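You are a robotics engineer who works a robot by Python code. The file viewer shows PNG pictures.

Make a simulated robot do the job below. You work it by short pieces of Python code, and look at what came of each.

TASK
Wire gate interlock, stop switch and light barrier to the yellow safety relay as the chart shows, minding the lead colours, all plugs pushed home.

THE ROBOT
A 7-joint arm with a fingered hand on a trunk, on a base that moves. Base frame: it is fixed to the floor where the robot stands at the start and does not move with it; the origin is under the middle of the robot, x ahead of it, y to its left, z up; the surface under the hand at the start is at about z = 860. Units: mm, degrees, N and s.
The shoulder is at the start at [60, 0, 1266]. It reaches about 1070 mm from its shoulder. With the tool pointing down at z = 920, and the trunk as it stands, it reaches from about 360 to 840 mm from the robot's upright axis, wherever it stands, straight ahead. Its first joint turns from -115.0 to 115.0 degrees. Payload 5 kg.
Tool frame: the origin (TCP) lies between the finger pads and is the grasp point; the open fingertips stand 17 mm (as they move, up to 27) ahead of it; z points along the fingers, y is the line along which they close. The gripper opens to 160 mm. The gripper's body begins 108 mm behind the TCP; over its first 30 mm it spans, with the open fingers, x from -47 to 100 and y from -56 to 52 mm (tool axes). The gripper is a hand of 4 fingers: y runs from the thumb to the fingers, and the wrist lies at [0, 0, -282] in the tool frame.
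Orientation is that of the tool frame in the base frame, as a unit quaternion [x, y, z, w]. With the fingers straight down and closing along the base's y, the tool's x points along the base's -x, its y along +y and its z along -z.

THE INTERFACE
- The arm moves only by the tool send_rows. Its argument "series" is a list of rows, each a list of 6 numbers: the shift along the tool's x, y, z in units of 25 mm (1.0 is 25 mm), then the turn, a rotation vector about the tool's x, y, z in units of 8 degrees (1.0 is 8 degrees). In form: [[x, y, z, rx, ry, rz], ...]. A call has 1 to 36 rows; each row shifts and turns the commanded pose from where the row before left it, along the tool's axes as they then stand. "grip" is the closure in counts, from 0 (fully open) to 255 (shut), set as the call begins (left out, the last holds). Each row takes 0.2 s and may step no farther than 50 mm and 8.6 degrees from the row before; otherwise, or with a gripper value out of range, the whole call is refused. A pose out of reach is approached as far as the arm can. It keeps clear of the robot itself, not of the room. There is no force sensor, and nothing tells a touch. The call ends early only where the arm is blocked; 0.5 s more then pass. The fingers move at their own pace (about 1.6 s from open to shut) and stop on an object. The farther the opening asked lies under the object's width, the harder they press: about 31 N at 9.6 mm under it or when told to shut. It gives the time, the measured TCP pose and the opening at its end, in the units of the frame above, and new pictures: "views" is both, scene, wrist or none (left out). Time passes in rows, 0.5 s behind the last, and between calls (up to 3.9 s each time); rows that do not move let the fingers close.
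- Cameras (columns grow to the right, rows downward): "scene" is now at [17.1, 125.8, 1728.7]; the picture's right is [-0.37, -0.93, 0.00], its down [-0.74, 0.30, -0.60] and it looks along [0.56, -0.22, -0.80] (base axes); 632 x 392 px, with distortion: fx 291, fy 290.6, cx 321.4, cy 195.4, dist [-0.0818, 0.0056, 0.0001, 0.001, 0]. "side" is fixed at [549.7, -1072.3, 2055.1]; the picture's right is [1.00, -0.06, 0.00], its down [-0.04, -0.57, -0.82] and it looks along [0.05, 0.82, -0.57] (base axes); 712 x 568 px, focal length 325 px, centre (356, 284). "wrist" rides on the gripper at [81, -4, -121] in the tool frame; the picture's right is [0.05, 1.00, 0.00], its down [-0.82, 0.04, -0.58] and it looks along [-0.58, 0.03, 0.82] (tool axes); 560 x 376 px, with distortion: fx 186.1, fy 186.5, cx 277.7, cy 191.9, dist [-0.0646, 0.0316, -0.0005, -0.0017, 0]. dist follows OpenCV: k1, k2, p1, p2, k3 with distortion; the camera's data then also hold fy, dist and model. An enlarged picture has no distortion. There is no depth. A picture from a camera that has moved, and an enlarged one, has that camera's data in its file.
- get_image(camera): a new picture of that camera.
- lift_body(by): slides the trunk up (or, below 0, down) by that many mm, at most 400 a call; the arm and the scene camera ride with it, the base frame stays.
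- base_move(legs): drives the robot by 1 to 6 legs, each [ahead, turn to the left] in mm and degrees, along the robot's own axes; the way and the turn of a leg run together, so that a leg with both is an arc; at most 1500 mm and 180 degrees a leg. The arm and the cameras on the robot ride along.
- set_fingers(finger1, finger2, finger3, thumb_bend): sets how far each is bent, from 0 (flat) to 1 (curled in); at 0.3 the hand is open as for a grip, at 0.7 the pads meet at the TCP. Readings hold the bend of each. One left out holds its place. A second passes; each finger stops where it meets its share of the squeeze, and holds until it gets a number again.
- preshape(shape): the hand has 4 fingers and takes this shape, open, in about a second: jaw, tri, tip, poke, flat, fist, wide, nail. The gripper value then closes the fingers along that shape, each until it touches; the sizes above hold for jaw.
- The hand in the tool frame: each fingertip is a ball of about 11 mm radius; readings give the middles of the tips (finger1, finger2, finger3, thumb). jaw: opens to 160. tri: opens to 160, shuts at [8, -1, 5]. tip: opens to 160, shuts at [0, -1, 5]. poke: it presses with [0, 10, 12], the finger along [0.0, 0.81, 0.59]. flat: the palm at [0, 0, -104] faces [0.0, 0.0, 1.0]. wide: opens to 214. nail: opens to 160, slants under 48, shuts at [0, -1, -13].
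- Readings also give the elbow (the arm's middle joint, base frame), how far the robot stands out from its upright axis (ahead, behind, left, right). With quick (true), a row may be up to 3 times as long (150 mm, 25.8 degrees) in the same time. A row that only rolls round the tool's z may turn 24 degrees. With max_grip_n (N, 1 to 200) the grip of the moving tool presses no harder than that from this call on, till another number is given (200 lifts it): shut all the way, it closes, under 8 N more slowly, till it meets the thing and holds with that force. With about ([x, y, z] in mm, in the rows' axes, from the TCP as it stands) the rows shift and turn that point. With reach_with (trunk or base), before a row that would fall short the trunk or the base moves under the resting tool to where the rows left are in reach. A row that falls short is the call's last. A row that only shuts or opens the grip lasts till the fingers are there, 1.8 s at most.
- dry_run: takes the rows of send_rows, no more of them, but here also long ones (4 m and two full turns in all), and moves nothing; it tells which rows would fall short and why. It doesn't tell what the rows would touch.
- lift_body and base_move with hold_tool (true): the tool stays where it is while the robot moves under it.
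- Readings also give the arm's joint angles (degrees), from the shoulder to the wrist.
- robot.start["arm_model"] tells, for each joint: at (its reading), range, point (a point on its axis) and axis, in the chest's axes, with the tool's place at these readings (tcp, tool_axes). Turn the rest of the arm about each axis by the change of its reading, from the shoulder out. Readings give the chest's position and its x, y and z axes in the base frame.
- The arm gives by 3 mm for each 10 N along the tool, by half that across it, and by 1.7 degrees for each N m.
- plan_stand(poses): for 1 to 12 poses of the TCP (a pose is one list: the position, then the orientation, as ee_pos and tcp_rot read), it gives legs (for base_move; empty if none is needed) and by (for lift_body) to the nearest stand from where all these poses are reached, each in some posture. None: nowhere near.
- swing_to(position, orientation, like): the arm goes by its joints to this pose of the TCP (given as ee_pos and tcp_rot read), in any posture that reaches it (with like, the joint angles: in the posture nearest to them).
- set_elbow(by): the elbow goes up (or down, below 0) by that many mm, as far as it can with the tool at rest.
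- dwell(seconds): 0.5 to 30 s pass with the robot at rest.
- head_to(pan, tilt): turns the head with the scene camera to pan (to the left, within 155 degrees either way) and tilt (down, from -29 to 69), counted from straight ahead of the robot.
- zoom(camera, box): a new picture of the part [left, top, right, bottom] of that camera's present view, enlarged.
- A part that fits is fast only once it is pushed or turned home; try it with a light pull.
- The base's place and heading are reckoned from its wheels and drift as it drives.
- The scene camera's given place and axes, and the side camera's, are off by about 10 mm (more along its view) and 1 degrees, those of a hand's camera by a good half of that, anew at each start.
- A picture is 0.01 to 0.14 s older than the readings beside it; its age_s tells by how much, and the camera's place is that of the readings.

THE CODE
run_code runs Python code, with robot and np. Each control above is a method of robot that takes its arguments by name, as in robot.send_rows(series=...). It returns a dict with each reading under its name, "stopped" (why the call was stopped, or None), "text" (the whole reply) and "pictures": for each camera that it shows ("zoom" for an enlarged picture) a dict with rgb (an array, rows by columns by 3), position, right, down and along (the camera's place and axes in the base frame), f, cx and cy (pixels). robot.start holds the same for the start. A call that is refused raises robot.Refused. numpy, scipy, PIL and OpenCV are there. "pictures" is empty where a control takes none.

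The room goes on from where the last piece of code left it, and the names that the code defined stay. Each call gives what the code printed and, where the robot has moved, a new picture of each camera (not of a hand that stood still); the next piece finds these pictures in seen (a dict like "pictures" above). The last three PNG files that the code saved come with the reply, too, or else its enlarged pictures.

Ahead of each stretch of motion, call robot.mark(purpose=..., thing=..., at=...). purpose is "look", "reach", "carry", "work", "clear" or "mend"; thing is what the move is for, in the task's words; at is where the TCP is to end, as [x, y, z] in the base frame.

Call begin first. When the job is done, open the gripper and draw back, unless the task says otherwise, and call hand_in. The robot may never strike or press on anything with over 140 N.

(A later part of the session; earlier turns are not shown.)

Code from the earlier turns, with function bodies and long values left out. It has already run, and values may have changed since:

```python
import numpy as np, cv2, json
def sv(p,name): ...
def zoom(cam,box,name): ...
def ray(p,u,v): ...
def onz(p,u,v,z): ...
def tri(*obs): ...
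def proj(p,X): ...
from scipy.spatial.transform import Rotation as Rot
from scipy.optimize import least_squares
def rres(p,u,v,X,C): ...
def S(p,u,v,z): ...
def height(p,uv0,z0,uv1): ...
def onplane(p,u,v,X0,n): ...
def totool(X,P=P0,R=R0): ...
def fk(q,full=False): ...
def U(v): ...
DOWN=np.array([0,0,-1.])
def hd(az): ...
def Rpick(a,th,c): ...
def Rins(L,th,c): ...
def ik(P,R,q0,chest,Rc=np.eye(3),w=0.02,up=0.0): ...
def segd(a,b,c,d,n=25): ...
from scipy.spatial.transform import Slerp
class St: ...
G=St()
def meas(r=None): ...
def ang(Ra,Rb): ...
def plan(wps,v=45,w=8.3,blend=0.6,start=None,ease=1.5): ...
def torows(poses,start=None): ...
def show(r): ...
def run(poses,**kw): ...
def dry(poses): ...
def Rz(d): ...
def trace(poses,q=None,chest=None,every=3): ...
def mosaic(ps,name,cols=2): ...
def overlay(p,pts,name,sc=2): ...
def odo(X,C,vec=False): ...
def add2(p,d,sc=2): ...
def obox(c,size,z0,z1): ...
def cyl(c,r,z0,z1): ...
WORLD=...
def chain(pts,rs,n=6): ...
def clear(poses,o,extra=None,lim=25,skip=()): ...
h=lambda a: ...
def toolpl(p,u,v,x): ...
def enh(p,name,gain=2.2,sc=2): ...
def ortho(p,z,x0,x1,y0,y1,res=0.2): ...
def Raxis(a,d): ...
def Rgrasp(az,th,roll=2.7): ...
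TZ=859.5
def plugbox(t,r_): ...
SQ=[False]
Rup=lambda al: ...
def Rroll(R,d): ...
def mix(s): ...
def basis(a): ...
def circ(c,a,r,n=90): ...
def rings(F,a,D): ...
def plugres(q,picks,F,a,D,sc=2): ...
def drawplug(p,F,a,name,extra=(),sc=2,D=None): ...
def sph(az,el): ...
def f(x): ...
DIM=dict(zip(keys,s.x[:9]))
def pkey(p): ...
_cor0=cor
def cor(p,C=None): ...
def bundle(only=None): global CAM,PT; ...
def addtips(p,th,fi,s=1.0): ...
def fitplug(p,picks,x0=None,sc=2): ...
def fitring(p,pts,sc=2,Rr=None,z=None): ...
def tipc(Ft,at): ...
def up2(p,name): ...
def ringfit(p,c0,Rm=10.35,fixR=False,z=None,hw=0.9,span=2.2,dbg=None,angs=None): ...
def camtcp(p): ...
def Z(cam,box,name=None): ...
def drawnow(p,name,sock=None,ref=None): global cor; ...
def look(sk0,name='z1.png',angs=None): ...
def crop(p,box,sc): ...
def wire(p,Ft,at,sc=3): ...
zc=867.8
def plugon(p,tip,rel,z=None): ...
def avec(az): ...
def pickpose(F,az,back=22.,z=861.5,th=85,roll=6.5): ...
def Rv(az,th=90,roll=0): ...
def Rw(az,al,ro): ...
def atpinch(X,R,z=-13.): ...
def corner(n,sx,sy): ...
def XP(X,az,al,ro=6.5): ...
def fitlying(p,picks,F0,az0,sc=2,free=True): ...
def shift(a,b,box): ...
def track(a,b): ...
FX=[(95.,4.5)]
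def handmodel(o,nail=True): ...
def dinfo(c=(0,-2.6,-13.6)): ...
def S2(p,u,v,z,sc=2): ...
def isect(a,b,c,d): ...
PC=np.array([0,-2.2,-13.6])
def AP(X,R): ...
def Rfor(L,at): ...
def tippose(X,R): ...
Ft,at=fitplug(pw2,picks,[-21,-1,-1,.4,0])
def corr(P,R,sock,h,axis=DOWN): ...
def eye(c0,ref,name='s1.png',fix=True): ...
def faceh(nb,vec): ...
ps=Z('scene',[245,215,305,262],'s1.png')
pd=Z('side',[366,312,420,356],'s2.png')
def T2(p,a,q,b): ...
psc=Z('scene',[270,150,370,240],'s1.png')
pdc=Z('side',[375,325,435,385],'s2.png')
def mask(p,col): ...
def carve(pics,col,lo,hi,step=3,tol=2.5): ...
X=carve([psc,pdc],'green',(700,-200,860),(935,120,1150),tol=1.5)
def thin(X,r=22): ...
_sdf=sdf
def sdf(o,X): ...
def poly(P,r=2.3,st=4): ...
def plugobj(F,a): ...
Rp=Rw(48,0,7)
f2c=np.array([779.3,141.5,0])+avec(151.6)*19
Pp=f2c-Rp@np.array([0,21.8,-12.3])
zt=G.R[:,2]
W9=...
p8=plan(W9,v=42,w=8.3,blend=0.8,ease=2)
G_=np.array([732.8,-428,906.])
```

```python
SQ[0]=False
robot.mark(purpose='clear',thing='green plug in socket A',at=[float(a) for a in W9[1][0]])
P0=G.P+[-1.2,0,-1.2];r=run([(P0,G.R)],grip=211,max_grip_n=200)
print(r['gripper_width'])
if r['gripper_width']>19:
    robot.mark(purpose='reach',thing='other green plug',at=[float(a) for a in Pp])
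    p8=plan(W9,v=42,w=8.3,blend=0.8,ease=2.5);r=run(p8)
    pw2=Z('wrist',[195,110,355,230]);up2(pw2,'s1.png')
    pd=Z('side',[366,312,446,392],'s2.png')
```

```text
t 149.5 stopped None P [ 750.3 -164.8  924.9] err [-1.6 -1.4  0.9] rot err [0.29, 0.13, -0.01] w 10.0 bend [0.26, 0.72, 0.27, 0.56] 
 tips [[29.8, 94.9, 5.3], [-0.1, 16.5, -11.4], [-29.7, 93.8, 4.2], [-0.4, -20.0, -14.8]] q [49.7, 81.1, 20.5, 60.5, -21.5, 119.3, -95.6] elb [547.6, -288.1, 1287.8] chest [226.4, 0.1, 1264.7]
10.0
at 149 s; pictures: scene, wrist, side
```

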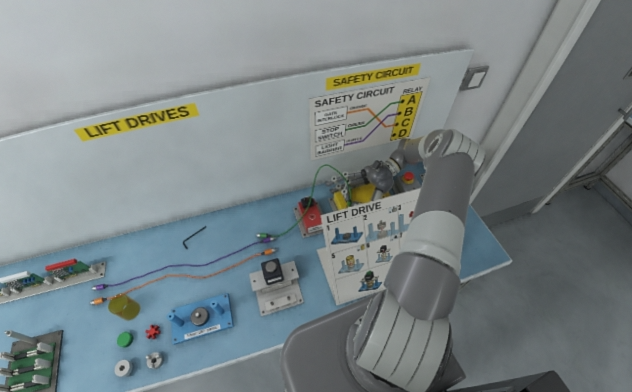

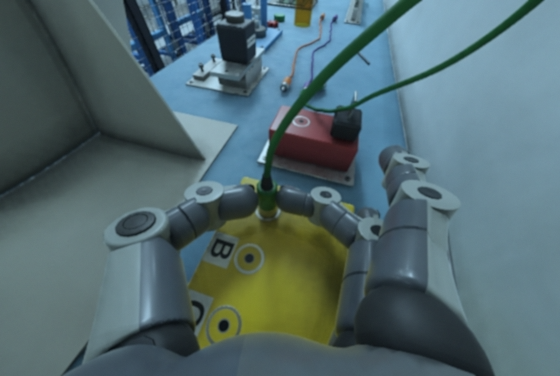

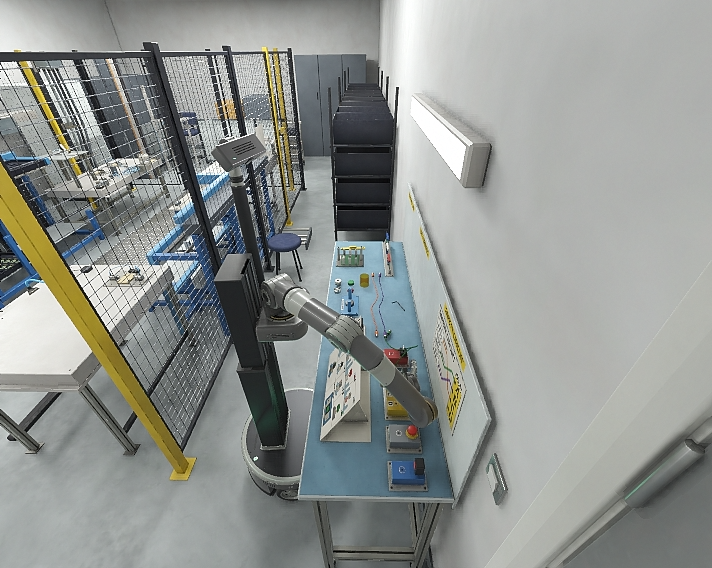

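```python
r=robot.send_rows(series=[[0]*6]*2,grip=211);G.last=r;show(r)
if r['gripper_width']>19:
    robot.mark(purpose='reach',thing='other green plug',at=[float(a) for a in Pp])
    p8=plan(W9,v=42,w=8.3,blend=0.8,ease=2.5);r=run(p8)
    pw2=Z('wrist',[195,110,355,230]);up2(pw2,'s1.png')
    pd=Z('side',[366,312,446,392],'s2.png')
```

```text
t 150.4 stopped None P [ 750.  -164.5  924.9] err [-1.9 -1.1  0.9] rot err [0.29, 0.13, -0.01] w 27.5 bend [0.03, 0.68, 0.01, 0.53] 
 tips [[29.4, 123.5, -12.9], [0.4, 23.9, -11.2], [-30.2, 125.2, -15.0], [0.4, -25.5, -14.5]] q [49.7, 81.0, 20.5, 60.6, -21.4, 119.2, -95.5] elb [547.6, -288.1, 1287.8] chest [226.2, 0.1, 1264.7]
t 155.4 stopped None P [774.9 137.9 890.3] err [-2.7  0.8 -0.2] rot err [-0.09, -0.02, -0.0] w 27.6 bend [0.01, 0.68, 0.02, 0.53] 
 tips [[29.2, 124.6, -15.7], [0.4, 23.9, -11.2], [-29.6, 122.5, -13.7], [0.4, -25.5, -14.5]] q [14.0, 53.5, 33.4, 105.0, -47.4, 43.3, -109.4] elb [611.4, -58.2, 1466.7] chest [226.2, 0.4, 1264.7]
at 155 s; pictures: scene, wrist, side, s1.png, s2.png
```

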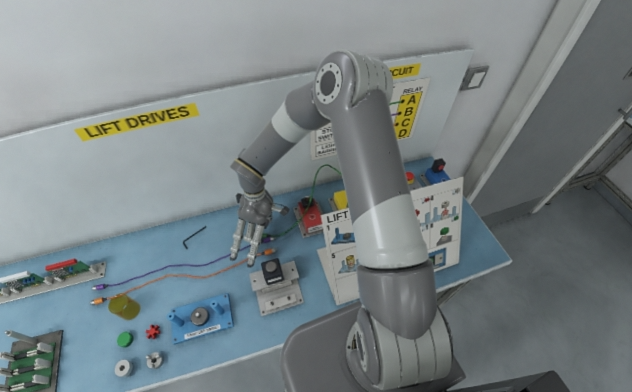

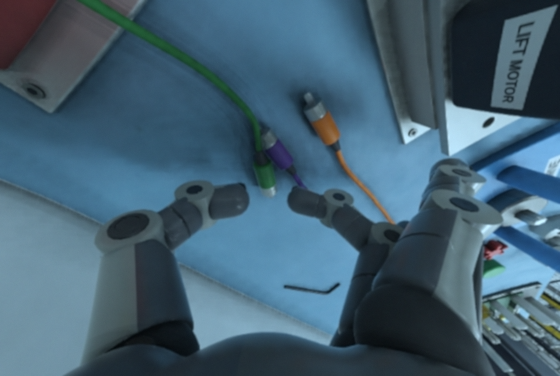

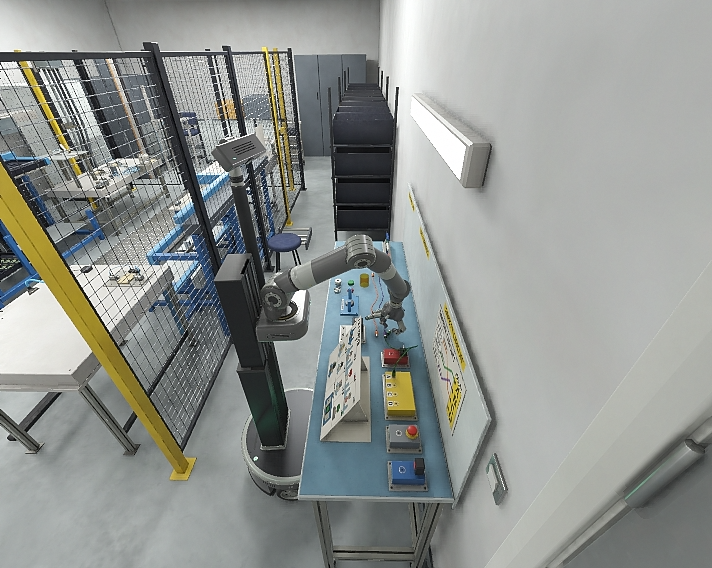

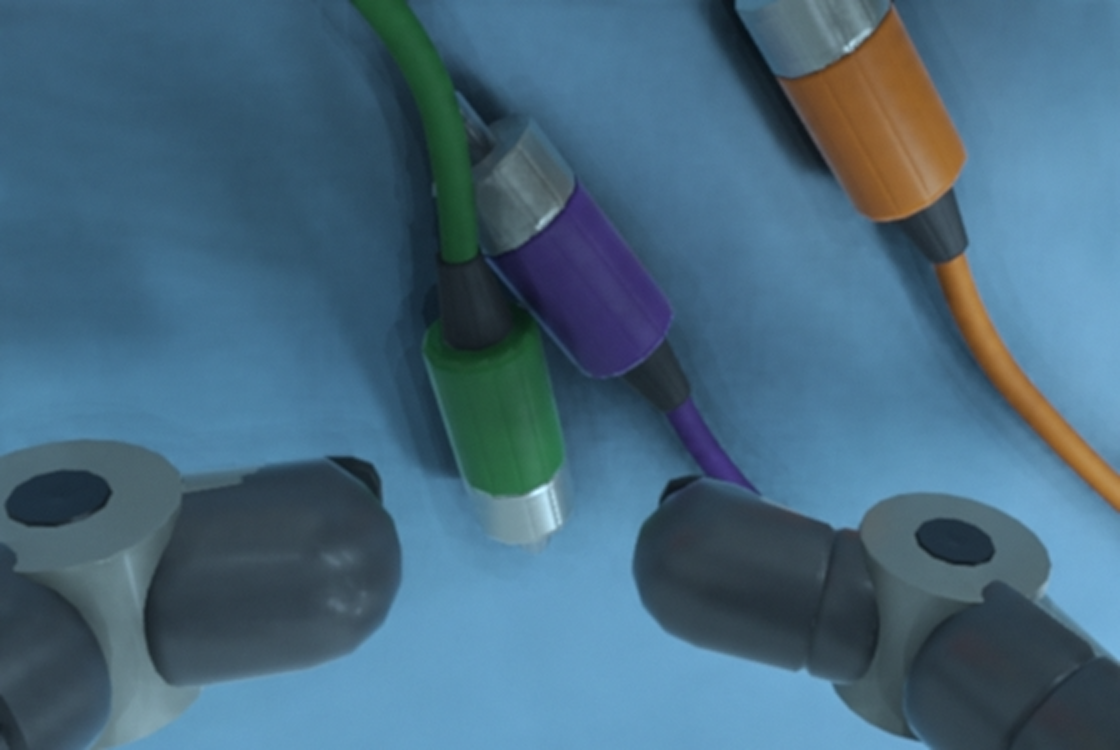

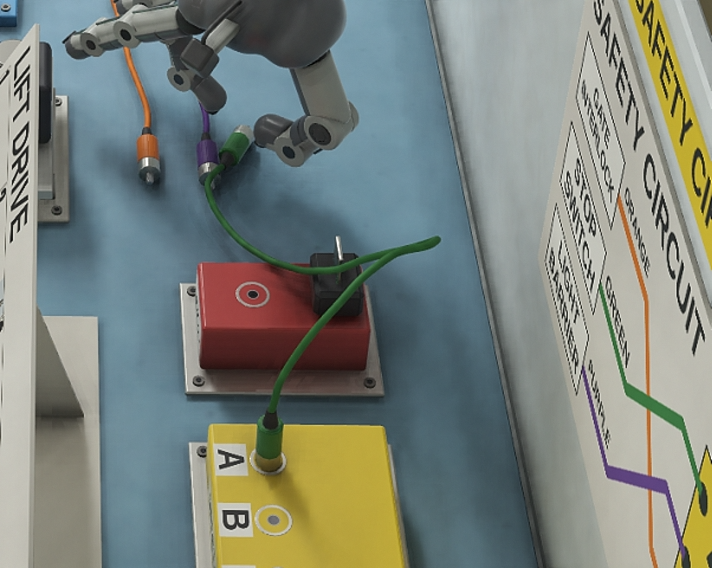

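```python
def fitfree(p,picks,F0,az0,sc=2,lie=False):
    q=_cor0(p)
    def un(x):
        e=0 if lie else np.radians(x[4]);return np.array([x[0],x[1],zc-1 if lie else x[3]]),avec(x[2])*np.cos(e)+np.array([0,0,np.sin(e)])
    s=least_squares(lambda x:np.r_[plugres(q,picks,*un(x),DIM,sc),0.02*x[4],0.05*(x[3]-zc)],[F0[0],F0[1],az0,zc,0],loss='soft_l1',f_scale=.2)
    F,a=un(s.x);print('face',F,'az %.1f el %.1f'%(s.x[2],s.x[4]),'rms %.2f'%np.sqrt(np.mean(s.fun**2)));return F,a
print(pw2['tcp'][0])
Fg,ag=fitfree(pw2,dict(sil=[(424,355),(445,425),(465,480),(540,330),(553,400),(567,470)],junc=[(485,492),(520,496),(550,481)],front=[(495,538),(525,545),(555,533)],back=[(440,366),(480,369),(520,354)],rel=[(457,263)],rel0=[(470,350)],pin=[(538,553)]),[785,152],61)
Fp,ap=fitfree(pw2,dict(sil=[(580,185),(670,305),(487,260),(570,357),(540,128)],junc=[(500,253),(540,232),(568,200)],back=[(600,378),(645,358),(668,325)],rel=[(675,410)],pin=[(457,93)]),[753,105],-92)
Fo,ao=fitfree(pw2,dict(sil=[(895,15),(962,145),(782,85),(860,205)],junc=[(800,77),(845,56),(880,25)],back=[(885,222),(930,205),(958,175)],rel=[(952,262)]),[709,112],-94)
pf=Z('wrist',[360,0,560,200]);up2(pf,'s1.png')
```

```text
[775.6 135.8 889.4]
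face [783.6 150.4 866.2] az 61.0 el -8.7 rms 0.18
face [751.9 104.  867.4] az -93.5 el 0.4 rms 0.11
face [708.7 112.8 865.9] az -93.1 el -0.6 rms 0.23
at 155 s; pictures: s1.png
```

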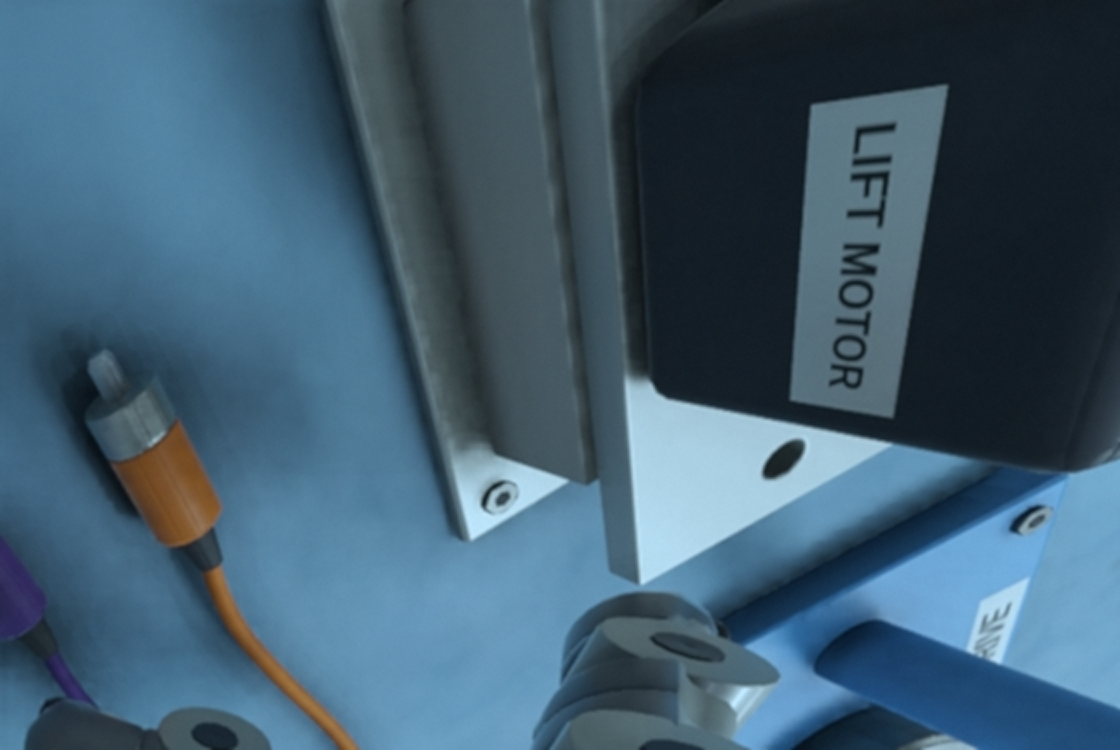

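```python
print('flange corner',S2(pf,638,582,911),S2(pf,468,540,862))
dc=G.P-pw2['tcp'][0]
f2c=Fg-ag*11+avec(151)*17.5;Pp=f2c-Rp@np.array([0,21.5,-12.])+dc;Pp[2]=866.4;print(Pp)
robot.mark(purpose='work',thing='other green plug, eased away from the purple one',at=[float(a) for a in Pp+avec(-12)*33])
p9=plan([(Pp+[0,0,14.],Rp),(Pp,Rp)],v=9,blend=0.3,ease=1)+[(Pp+avec(-12)*s,Rp) for s in (2,8,16,24,30,33)]
r=run(p9,grip=219)
pw2=Z('wrist',[215,130,335,220]);up2(pw2,'s1.png');pw3=Z('wrist',[160,40,460,240],'s2.png')
```

```text
flange corner [655.3 190.6 911. ] [655.9 203.1 862. ]
[779.8 137.3 866.4]
t 157.9 stopped None P [808.  128.8 866.5] err [-4.1 -1.7  0.1] rot err [-0.09, 0.25, -0.25] w 22.6 bend [0.02, 0.7, 0.01, 0.55] 
 tips [[30.6, 122.7, -12.2], [-0.5, 21.8, -11.8], [-29.2, 124.6, -15.8], [-0.6, -23.9, -14.2]] q [13.6, 58.7, 32.3, 97.6, -48.2, 45.7, -113.3] elb [630.9, -59.5, 1437.7] chest [226.2, 0.3, 1264.7]
at 158 s; pictures: scene, wrist, side, s1.png, s2.png
```

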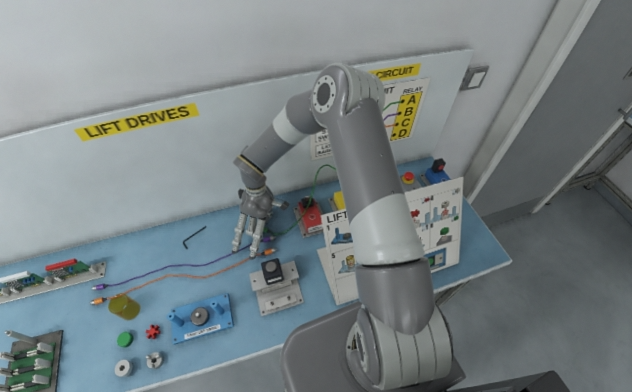

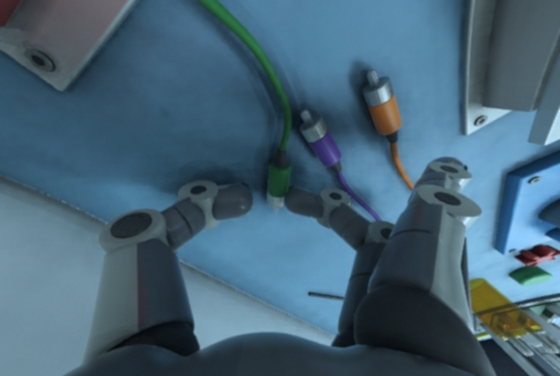

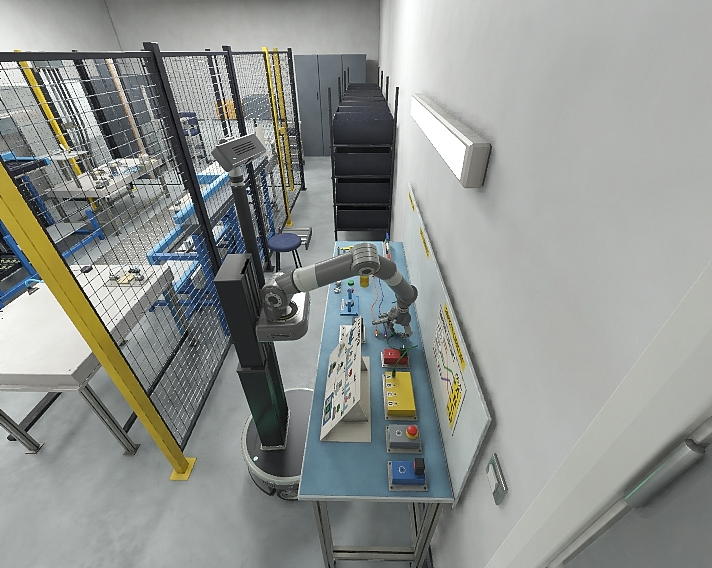

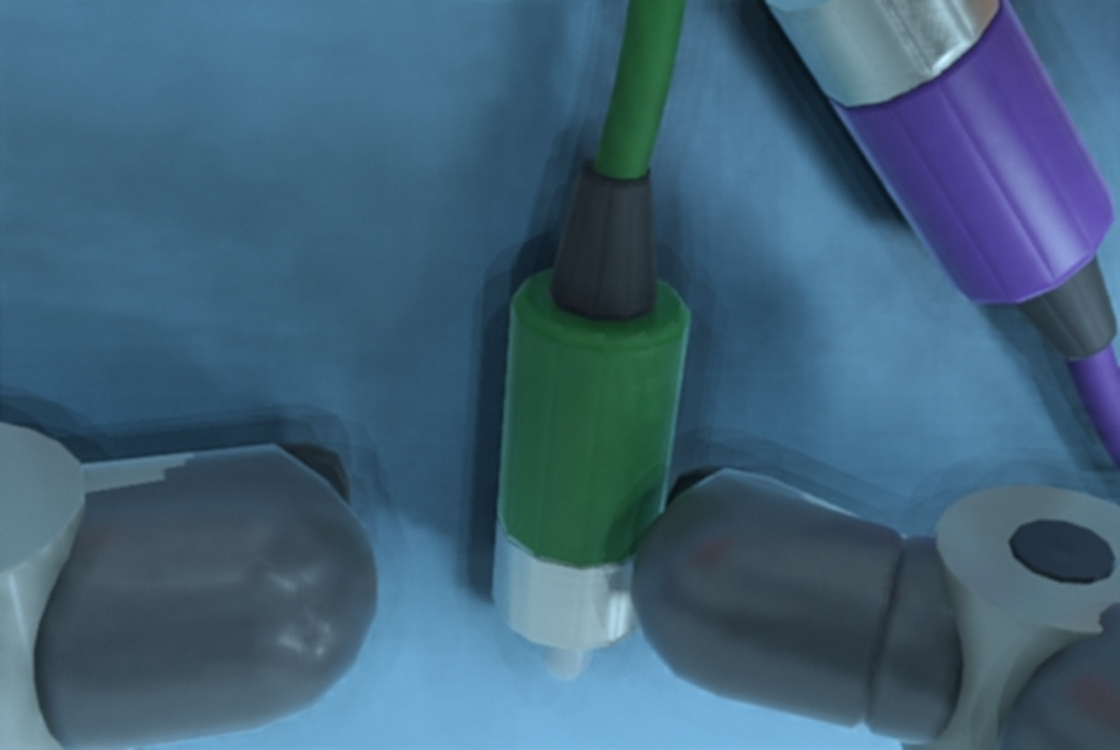

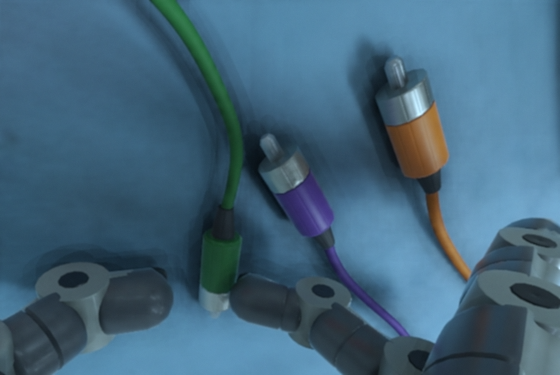

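```python
print(pw2['tcp'][0]);dc=G.P-pw2['tcp'][0]
Fg,ag=fitfree(pw2,dict(sil=[(511,310),(504,430),(498,510),(494,580),(690,325),(678,420),(668,490)],junc=[(510,538),(540,559),(580,566),(620,562)],front=[(503,620),(530,641),(570,649),(608,646)],back=[(535,335),(590,350),(650,350)],rel=[(620,180)],rel0=[(605,320)],pin=[(565,681)]),[810,140],48)
azg=np.degrees(np.arctan2(ag[1],ag[0]))
Fp,ap=fitfree(pw2,dict(sil=[(1005,5),(1108,185),(835,105),(960,280)],junc=[(852,106),(930,82),(975,45)],back=[(1015,303),(1070,280),(1100,248)],rel=[(1088,357)]),[752,104],-92)
def tiltpick(F,az,al,ro,s=24.5,hb=12.3):
    """pinch s behind the face, thumb's ball hb over the bench"""
    R=Rw(az,al,ro);th=np.array([0,-19.5,-15.]);c=np.array([0,-2.3,-13.2]);X=F-avec(az)*s;P=X-R@c;P[2]=TZ+hb-(R@th)[2]
    n=np.cross(avec(az),R@np.array([0,33.,3.6]));n=U(n*np.sign(n[2]));X2=P+R@c;d=(X2[2]-TZ-7.9)/n[2];P[:2]+=(n*d)[:2]
    return P,R,d
WORLD['p1']=plugobj(np.r_[Fp[:2],867.5],ap)
for al,ro in((18,12),(22,13),(22,15),(25,15),(25,17)):
    P,R,d=tiltpick(Fg,azg,al,ro);print(al,ro,P,'d %.1f'%d,'f1',(P+R@np.array([30,101,2.])).round(0),(P+R@np.array([30,95,4.5])).round(0))
    SQ[0]=True;FX[0]=(101,2);clear([(P,R)],12,lim=12);SQ[0]=False;clear([(P,R)],22.6,lim=8)
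```

```text
[810.7 127.4 865. ]
face [812.1 139.4 867.1] az 46.3 el -2.4 rms 0.20
face [754.8 105.6 864.8] az -92.2 el -0.8 rms 0.19
18 12 [795.  127.5 861.9] d 6.3 f1 [703. 177. 872.] [707. 174. 868.]
[(('thumb', 'table'), (-0.9, 0)), (('f1', 'table'), (0.5, 0)), (('f2', 'table'), (2.9, 0)), (('f1', 'o1rel'), (2.9, 0)), (('f2', 'p1'), (4.4, 0)), (('f2', 'p1rel'), (8.5, 0)), (('f1', 'o1'), (11.3, 0))]
[(('thumb', 'table'), (-2.0, 0)), (('f2', 'p1'), (3.6, 0)), (('f2', 'table'), (4.0, 0)), (('f2', 'p1rel'), (7.1, 0))]
22 13 [795.6 128.1 862.6] d 6.7 f1 [704. 178. 873.] [708. 175. 869.]
[(('thumb', 'table'), (-0.6, 0)), (('f1', 'table'), (1.1, 0)), (('f2', 'table'), (3.4, 0)), (('f1', 'o1rel'), (3.4, 0)), (('f2', 'p1'), (4.9, 0)), (('f2', 'p1rel'), (9.2, 0)), (('f1', 'o1'), (11.6, 0))]
[(('thumb', 'table'), (-1.8, 0)), (('f2', 'p1'), (4.1, 0)), (('f2', 'table'), (4.6, 0)), (('f2', 'p1rel'), (7.8, 0))]
22 15 [795.6 128.1 863.4] d 7.3 f1 [704. 178. 877.] [708. 175. 873.]
[(('thumb', 'table'), (-0.3, 0)), (('f2', 'table'), (4.5, 0)), (('f1', 'table'), (5.4, 0)), (('f1', 'o1rel'), (5.5, 0)), (('f2', 'p1'), (6.4, 0)), (('f2', 'p1rel'), (10.9, 0))]
[(('thumb', 'table'), (-1.7, 0)), (('f2', 'p1'), (5.6, 0)), (('f2', 'table'), (5.9, 0))]
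25 15 [796.1 128.5 863.7] d 7.4 f1 [705. 179. 876.] [709. 177. 872.]
[(('thumb', 'table'), (-0.3, 0)), (('f1', 'table'), (4.4, 0)), (('f2', 'table'), (4.6, 0)), (('f1', 'o1rel'), (5.3, 0)), (('f2', 'p1'), (6.2, 0)), (('f2', 'p1rel'), (10.7, 0))]
[(('thumb', 'table'), (-1.7, 0)), (('f2', 'p1'), (5.4, 0)), (('f2', 'table'), (6.0, 0))]
25 17 [796.1 128.5 864.5] d 8.0 f1 [705. 179. 880.] [709. 176. 876.]
[(('thumb', 'table'), (-0.3, 0)), (('f2', 'table'), (5.7, 0)), (('f1', 'o1rel'), (7.5, 0)), (('f2', 'p1'), (7.7, 0)), (('f1', 'table'), (8.7, 0))]
[(('thumb', 'table'), (-1.8, 0)), (('f2', 'p1'), (7.0, 0)), (('f2', 'table'), (7.2, 0))]
at 158 s; pictures: none, as the robot has not moved
```

```python
P,R,d=tiltpick(Fg,azg,22,13);P=P+np.r_[dc[:2],-3.]
sl=Slerp([0,1],Rot.from_matrix([G.R,R]));X0=G.P+G.R@PC;X1=P+R@PC;lat=avec(azg+90)*((X1-X0)@avec(azg+90))
robot.mark(purpose='reach',thing='other green plug',at=[float(a) for a in P])
ps_=[AP(X0+lat*.8+[0,0,1],sl(.1).as_matrix()),AP((X0+lat+X1)/2+[0,0,5],sl(.4).as_matrix()),AP(X1+[0,0,8],sl(.72).as_matrix()),AP(X1+[0,0,5],R),(P+[0,0,2],R),(P,R)]
clear(ps_,22.6,lim=5)
r=run(ps_)
def squeeze(n5=7,F=22):
    run([(G.P,G.R)]*n5,grip=255,max_grip_n=5);return run([(G.P,G.R)]*3,grip=255,max_grip_n=F)
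r=squeeze(6)
pa_=Z('wrist',[215,150,335,240],'s2.png');print(pa_['tcp'][0])
robot.mark(purpose='carry',thing='other green plug to the stop switch',at=[733,-420,925])
r=run([(P+[0,0,z],R) for z in (6,14)])
pw2=Z('wrist',[215,150,335,240]);up2(pw2,'s1.png');print(pw2['tcp'][0])
```

```text
[(('thumb', 'table'), (-4.8, 5)), (('f2', 'table'), (1.6, 5)), (('f2', 'p1'), (4.2, 5))]
t 159.8 stopped None P [795.9 126.7 864.7] err [-1.1 -4.5  5.1] rot err [-0.57, -0.66, -0.04] w 22.2 bend [0.02, 0.7, 0.01, 0.55] 
 tips [[30.6, 122.7, -12.2], [-0.5, 21.8, -11.8], [-29.2, 124.6, -15.8], [0.5, -21.9, -15.0]] q [32.3, 60.7, 39.8, 112.3, -43.5, 16.6, -110.9] elb [596.2, -166.5, 1428.7] chest [224.2, -0.6, 1266.9]
t 161.7 stopped None P [797.  126.8 864. ] err [-0.  -4.4  4.4] rot err [-0.41, -0.48, 0.01] w 10.3 bend [0.16, 0.73, 0.21, 0.57] 
 tips [[29.6, 107.0, -0.8], [0.0, 13.7, -12.1], [-29.4, 101.4, 1.1], [0.6, -18.3, -15.0]] q [32.7, 61.1, 40.1, 112.0, -43.5, 17.1, -111.4] elb [596.9, -170.2, 1427.6] chest [224.5, -0.7, 1266.8]
t 162.5 stopped None P [797.  126.7 864. ] err [-0.  -4.5  4.4] rot err [-0.41, -0.48, 0.01] w 10.2 bend [0.1, 0.73, 0.13, 0.57] 
 tips [[30.3, 114.1, -5.4], [0.0, 13.7, -12.1], [-29.8, 112.2, -5.6], [0.6, -18.3, -15.0]] q [32.7, 61.1, 40.1, 112.0, -43.5, 17.1, -111.4] elb [596.9, -170.2, 1427.6] chest [224.5, -0.7, 1266.8]
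[797.1 127.4 862.9]
t 163.4 stopped None P [794.5 129.1 873.8] err [-2.5 -2.1  0.2] rot err [-0.05, 0.15, 0.16] w 7.5 bend [0.1, 0.73, 0.16, 0.58] 
 tips [[29.2, 114.9, -6.0], [0.3, 12.8, -11.3], [-29.8, 109.2, -3.4], [0.2, -17.9, -14.1]] q [33.8, 60.3, 41.5, 112.7, -43.2, 18.6, -112.0] elb [592.9, -170.1, 1431.1] chest [224.6, -0.6, 1265.7]
[795.1 127.9 873.7]
at 163 s; pictures: scene, wrist, side, s2.png, s1.png
```

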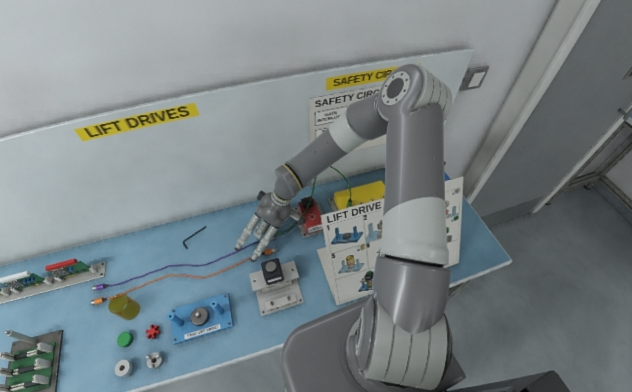

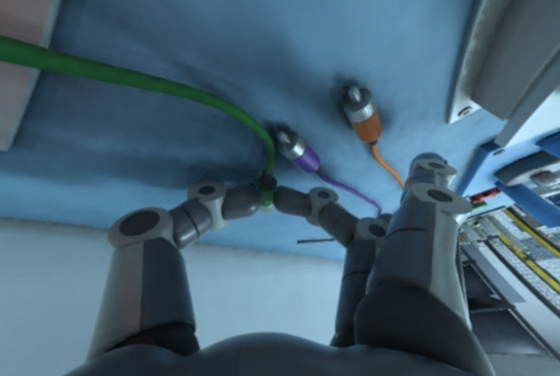

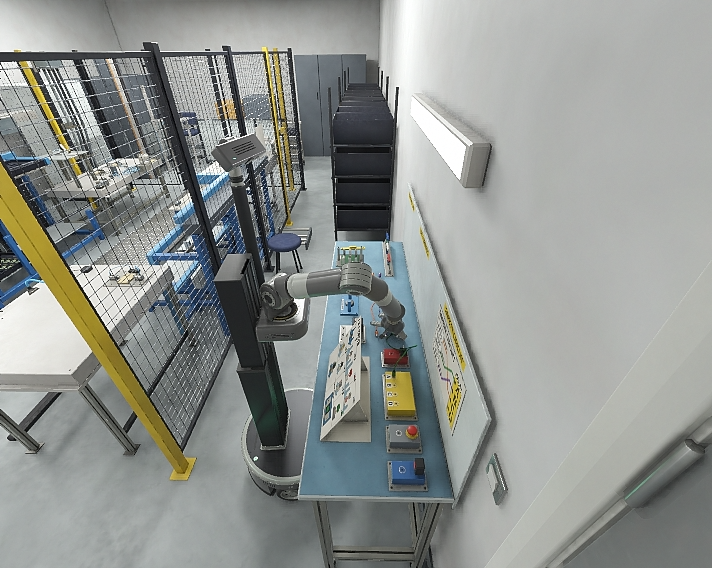

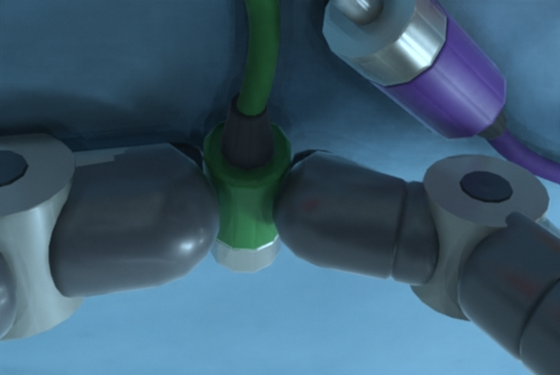

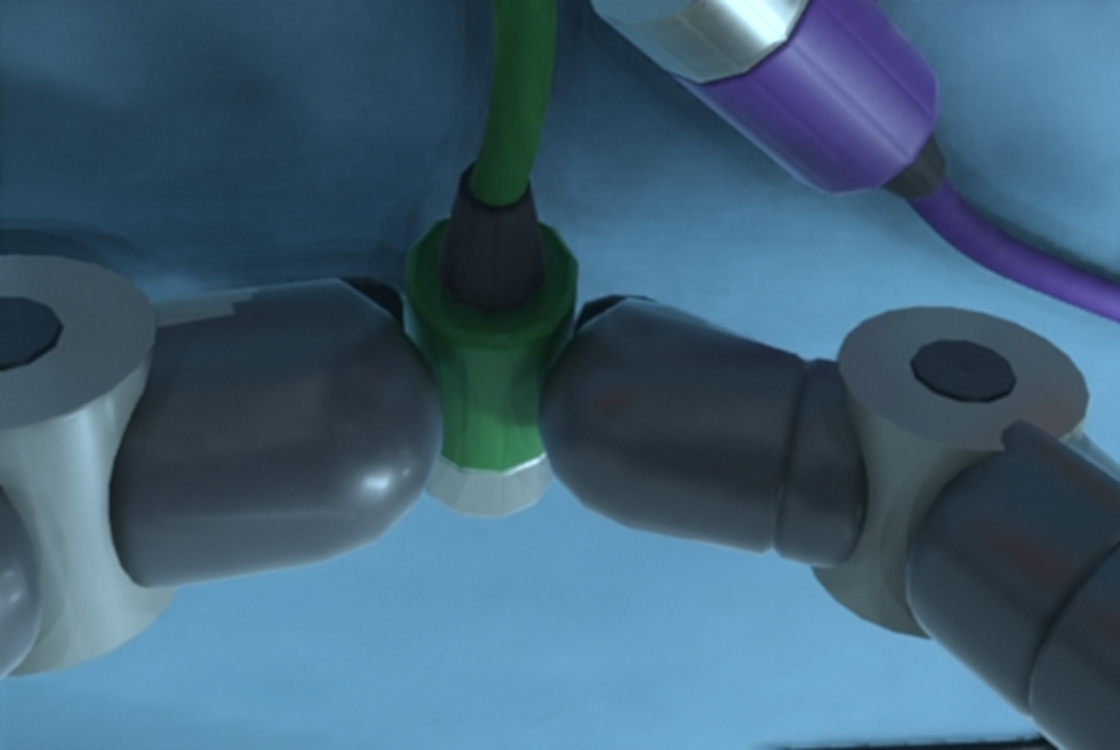

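```python
picks=dict(sil=[(405,285),(578,285),(426,490),(551,480)],junc=[(440,460),(470,470),(503,471),(540,457)],front=[(430,497),(462,514),(500,517),(535,503)],back=[(425,325),(455,344),(500,347),(545,335),(570,310)],rel=[(498,208),(475,198),(522,200)],rel0=[(490,311),(450,292),(535,292)])
Ft,at=fitplug(pw2,picks,[-21,-1,3,.4,0]);dinfo((0,-2.5,-12.7));drawnow(pw2,'s1.png')
print(G.last['text'])
```

```text
F tool [-19.9  -1.6   7.2] axis [-0.924, -0.016, 0.383] theta 67.5 at x=0 [ 0.  -1.3 -1.1] rms 0.31
s -26.0 d [4.1 1.3 9.9]
time_s: 163.4
ee_pos: [794.5, 129.1, 873.8]
tcp_rot: [-0.365, 0.905, 0.177, 0.129]
gripper_width: 7.5
shape: nail
bend: [0.1, 0.73, 0.16, 0.58]
fingertips: [[29.2, 114.9, -6.0], [0.3, 12.8, -11.3], [-29.8, 109.2, -3.4], [0.2, -17.9, -14.1]]
joint angles: [33.8, 60.3, 41.5, 112.7, -43.2, 18.6, -112.0]
elbow: [592.9, -170.1, 1431.1]
joints allow a turn about the tool's z of: [360.0, -80.0]
trunk travel left (down, up): [-875.0, 115.0]
robot x, y, heading: [226.1, 0.5, 0.1]
stands out: [636.0, 302.0, 345.0, 345.0]
chest position: [224.6, -0.6, 1265.7]
chest axes: [[1.0, 0.0, -0.0002], [0.0, 1.0, 0.0], [0.0002, 0.0, 1.0]]
head pan, tilt: [-21.8, 53.2]
at 163 s; pictures: s1.png
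```

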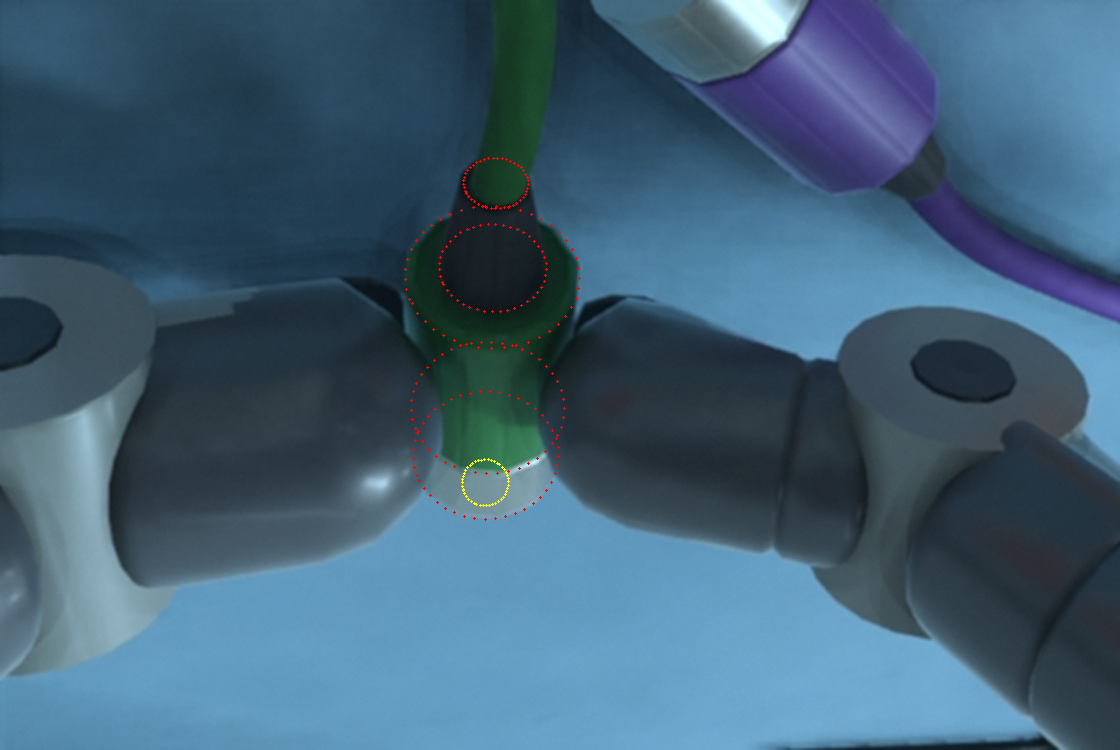

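```python
P,R=pw2['tcp'];Fw=P+R@Ft;aw=R@at;azg=np.degrees(np.arctan2(aw[1],aw[0]));print(Fw,azg,aw[2])
Pn,Rn=pickpose(np.r_[Fw[:2],867.5],azg,back=25,z=856.8,th=87,roll=7.5);Pn[:2]+=dc[:2]*0+(G.P-P)[:2]
SQ[0]=False;clear([(Pn+[0,0,2],Rn)],22.6,lim=12);SQ[0]=True;clear([(Pn+[0,0,2],Rn)],14,lim=12);SQ[0]=False
robot.mark(purpose='mend',thing='other green plug',at=[float(a) for a in Pn])
P0=G.P.copy();R0=G.R.copy()
r=run([(P0-[0,0,5],R0),(P0-[0,0,8],R0)])
r=robot.send_rows(series=[[0]*6],grip=217,max_grip_n=200);G.last=r;show(r)
sl=Slerp([0,1],Rot.from_matrix([R0,Rn]));X0=G.P+R0@PC;X1=Pn+Rn@PC
r=run([AP(X0*.7+X1*.3+[0,0,3],sl(.3).as_matrix()),AP(X0*.3+X1*.7+[0,0,5],sl(.68).as_matrix()),(Pn+[0,0,5],Rn),(Pn+[0,0,2],Rn),(Pn,Rn)])
pw2=Z('wrist',[215,130,335,220]);up2(pw2,'s1.png');print(pw2['tcp'][0])
```

```text
[811.  142.  874.1] 45.534007979179925 -0.013185246697772568
[(('thumb', 'table'), (-2.9, 0)), (('f2', 'table'), (0.9, 0)), (('f2', 'p1rel'), (4.2, 0)), (('f2', 'p1'), (4.5, 0))]
[(('f1', 'table'), (-3.1, 0)), (('thumb', 'table'), (-2.3, 0)), (('f3', 'table'), (0.1, 0)), (('f2', 'table'), (0.3, 0)), (('f1', 'o1rel'), (3.8, 0)), (('f2', 'p1'), (5.0, 0)), (('f2', 'p1rel'), (5.3, 0))]
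t 164.3 stopped None P [796.3 127.3 866.8] err [-0.7 -3.9  1.2] rot err [0.09, 0.09, 0.16] w 6.7 bend [0.19, 0.73, 0.26, 0.58] 
 tips [[30.5, 104.2, 1.0], [0.4, 13.6, -10.9], [-29.6, 96.3, 4.4], [0.2, -17.9, -14.1]] q [33.4, 61.2, 41.0, 112.0, -43.4, 18.1, -111.9] elb [595.3, -173.0, 1424.8] chest [224.4, -0.6, 1265.8]
t 165.8 stopped None P [794.9 129.4 865.8] err [-2.1 -1.8  0.2] rot err [-0.04, 0.17, 0.06] w 24.3 bend [0.02, 0.69, 0.06, 0.53] 
 tips [[30.0, 124.2, -14.0], [-0.2, 22.7, -11.1], [-30.9, 118.9, -10.5], [-0.3, -25.6, -13.8]] q [33.2, 61.1, 40.8, 112.1, -43.4, 18.0, -111.7] elb [597.3, -172.3, 1425.8] chest [224.2, -0.5, 1265.8]
t 167.3 stopped None P [793.5 128.1 860.3] err [-0.7 -1.   3.5] rot err [-0.16, -0.33, -0.19] w 23.9 bend [0.02, 0.69, 0.05, 0.55] 
 tips [[30.5, 124.1, -14.3], [-0.2, 22.7, -11.1], [-30.0, 119.9, -10.1], [-0.1, -24.5, -15.1]] q [15.2, 57.1, 31.6, 103.3, -46.9, 37.2, -107.7] elb [620.9, -70.6, 1447.5] chest [224.1, -0.8, 1265.8]
[793.7 126.3 859.4]
at 167 s; pictures: scene, wrist, side, s1.png
```

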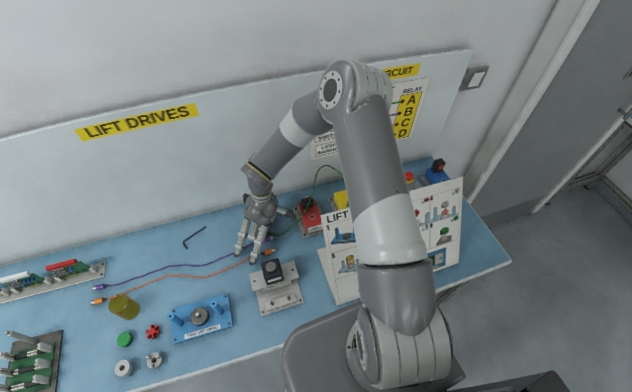

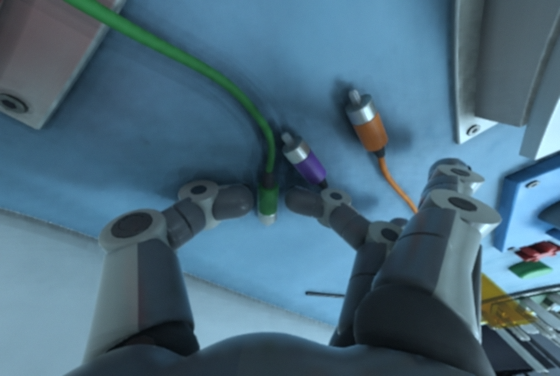

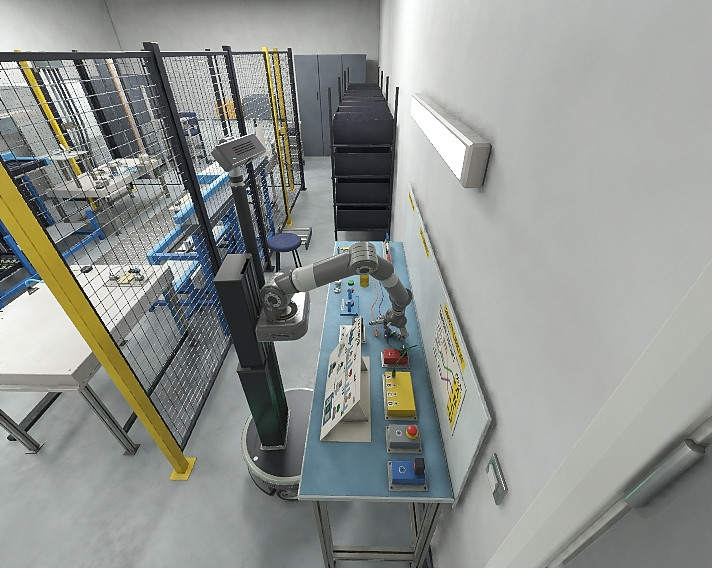

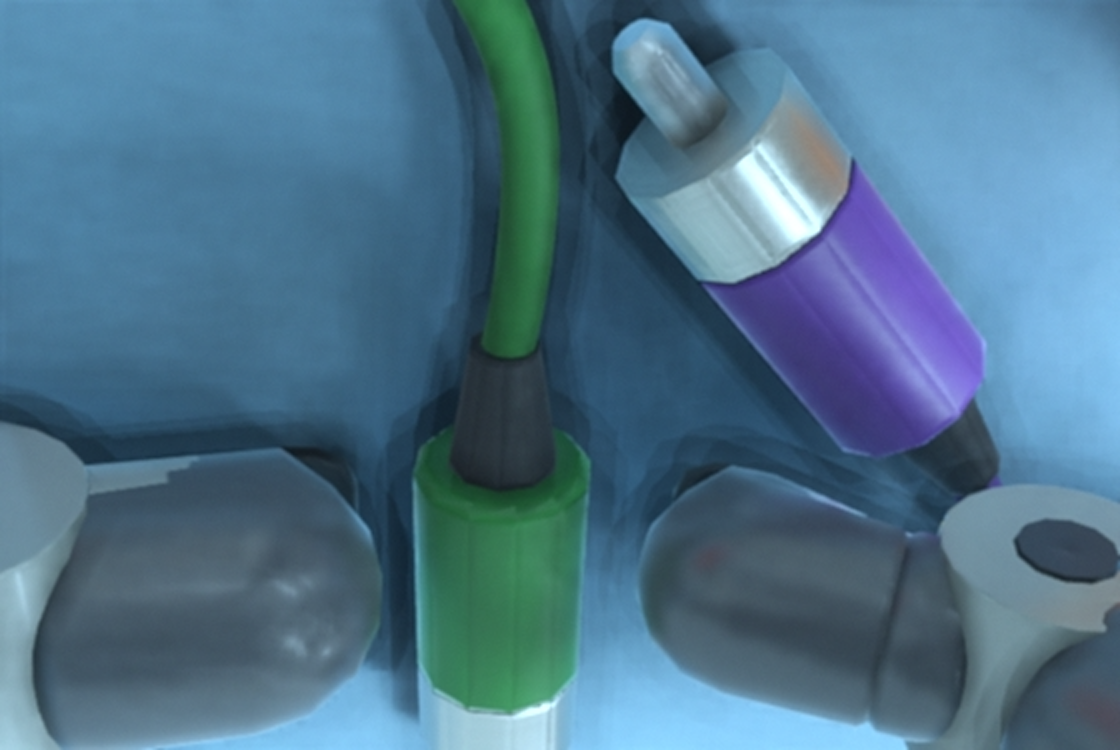

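```python
picks=dict(sil=[(414,485),(416,600),(419,700),(590,480),(582,600),(576,690)],junc=[(432,690),(470,711),(510,714),(550,700)],back=[(440,505),(480,518),(530,518),(570,503)],rel=[(510,358)],rel0=[(503,489)])
Ft,at=fitplug(pw2,picks,[-25,-1,-6,.05,0]);dinfo((0,-1,-13.2))
s_=(np.array([0,-1,-13.2])-Ft)@at
if -28.5<s_<-21:
    r=squeeze(5)
    robot.mark(purpose='carry',thing='other green plug to the stop switch',at=[733,-420,925])
    P,R=G.P.copy(),G.R.copy();r=run([(P+[0,0,z],R) for z in (6,14)])
    pw2=Z('wrist',[215,150,335,240]);up2(pw2,'s1.png');print(pw2['tcp'][0])
```

```text
F tool [-23.3   0.   -6.4] axis [-0.998, 0.003, 0.056] theta 86.8 at x=0 [ 0.  -0.  -7.7] rms 0.05
s -23.6 d [0.3 1.  5.5]
t 169.0 stopped None P [792.4 127.6 860.1] err [-1.8 -1.5  3.3] rot err [-0.19, 0.02, -0.06] w 11.4 bend [0.2, 0.73, 0.15, 0.57] 
 tips [[29.4, 104.1, 0.1], [-0.4, 14.1, -12.3], [-29.9, 106.2, -0.9], [-0.5, -17.8, -15.0]] q [15.2, 57.2, 31.7, 103.2, -46.8, 37.5, -107.9] elb [621.3, -70.3, 1449.3] chest [224.3, -0.6, 1265.7]
t 170.1 stopped None P [791.9 127.9 860.2] err [-2.3 -1.2  3.4] rot err [-0.12, 0.17, -0.06] w 8.5 bend [0.23, 0.73, 0.2, 0.58] 
 tips [[30.4, 98.8, 2.9], [0.3, 13.6, -11.9], [-30.8, 103.5, 0.4], [0.2, -17.5, -15.5]] q [15.4, 57.4, 32.0, 103.1, -46.6, 37.9, -108.3] elb [622.5, -70.7, 1447.2] chest [224.3, -0.6, 1265.7]
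t 170.9 stopped None P [790.7 130.1 870.8] err [-3.5  1.   0. ] rot err [0.02, 0.11, -0.06] w 7.3 bend [0.27, 0.73, 0.27, 0.58] 
 tips [[29.3, 94.7, 4.4], [0.3, 13.6, -11.9], [-30.0, 95.7, 4.4], [0.2, -17.5, -15.5]] q [15.8, 56.1, 32.6, 103.9, -46.3, 38.5, -108.5] elb [616.7, -68.5, 1455.0] chest [224.4, -0.4, 1265.7]
[791.8 128.4 868.6]
at 171 s; pictures: scene, wrist, side, s1.png
```

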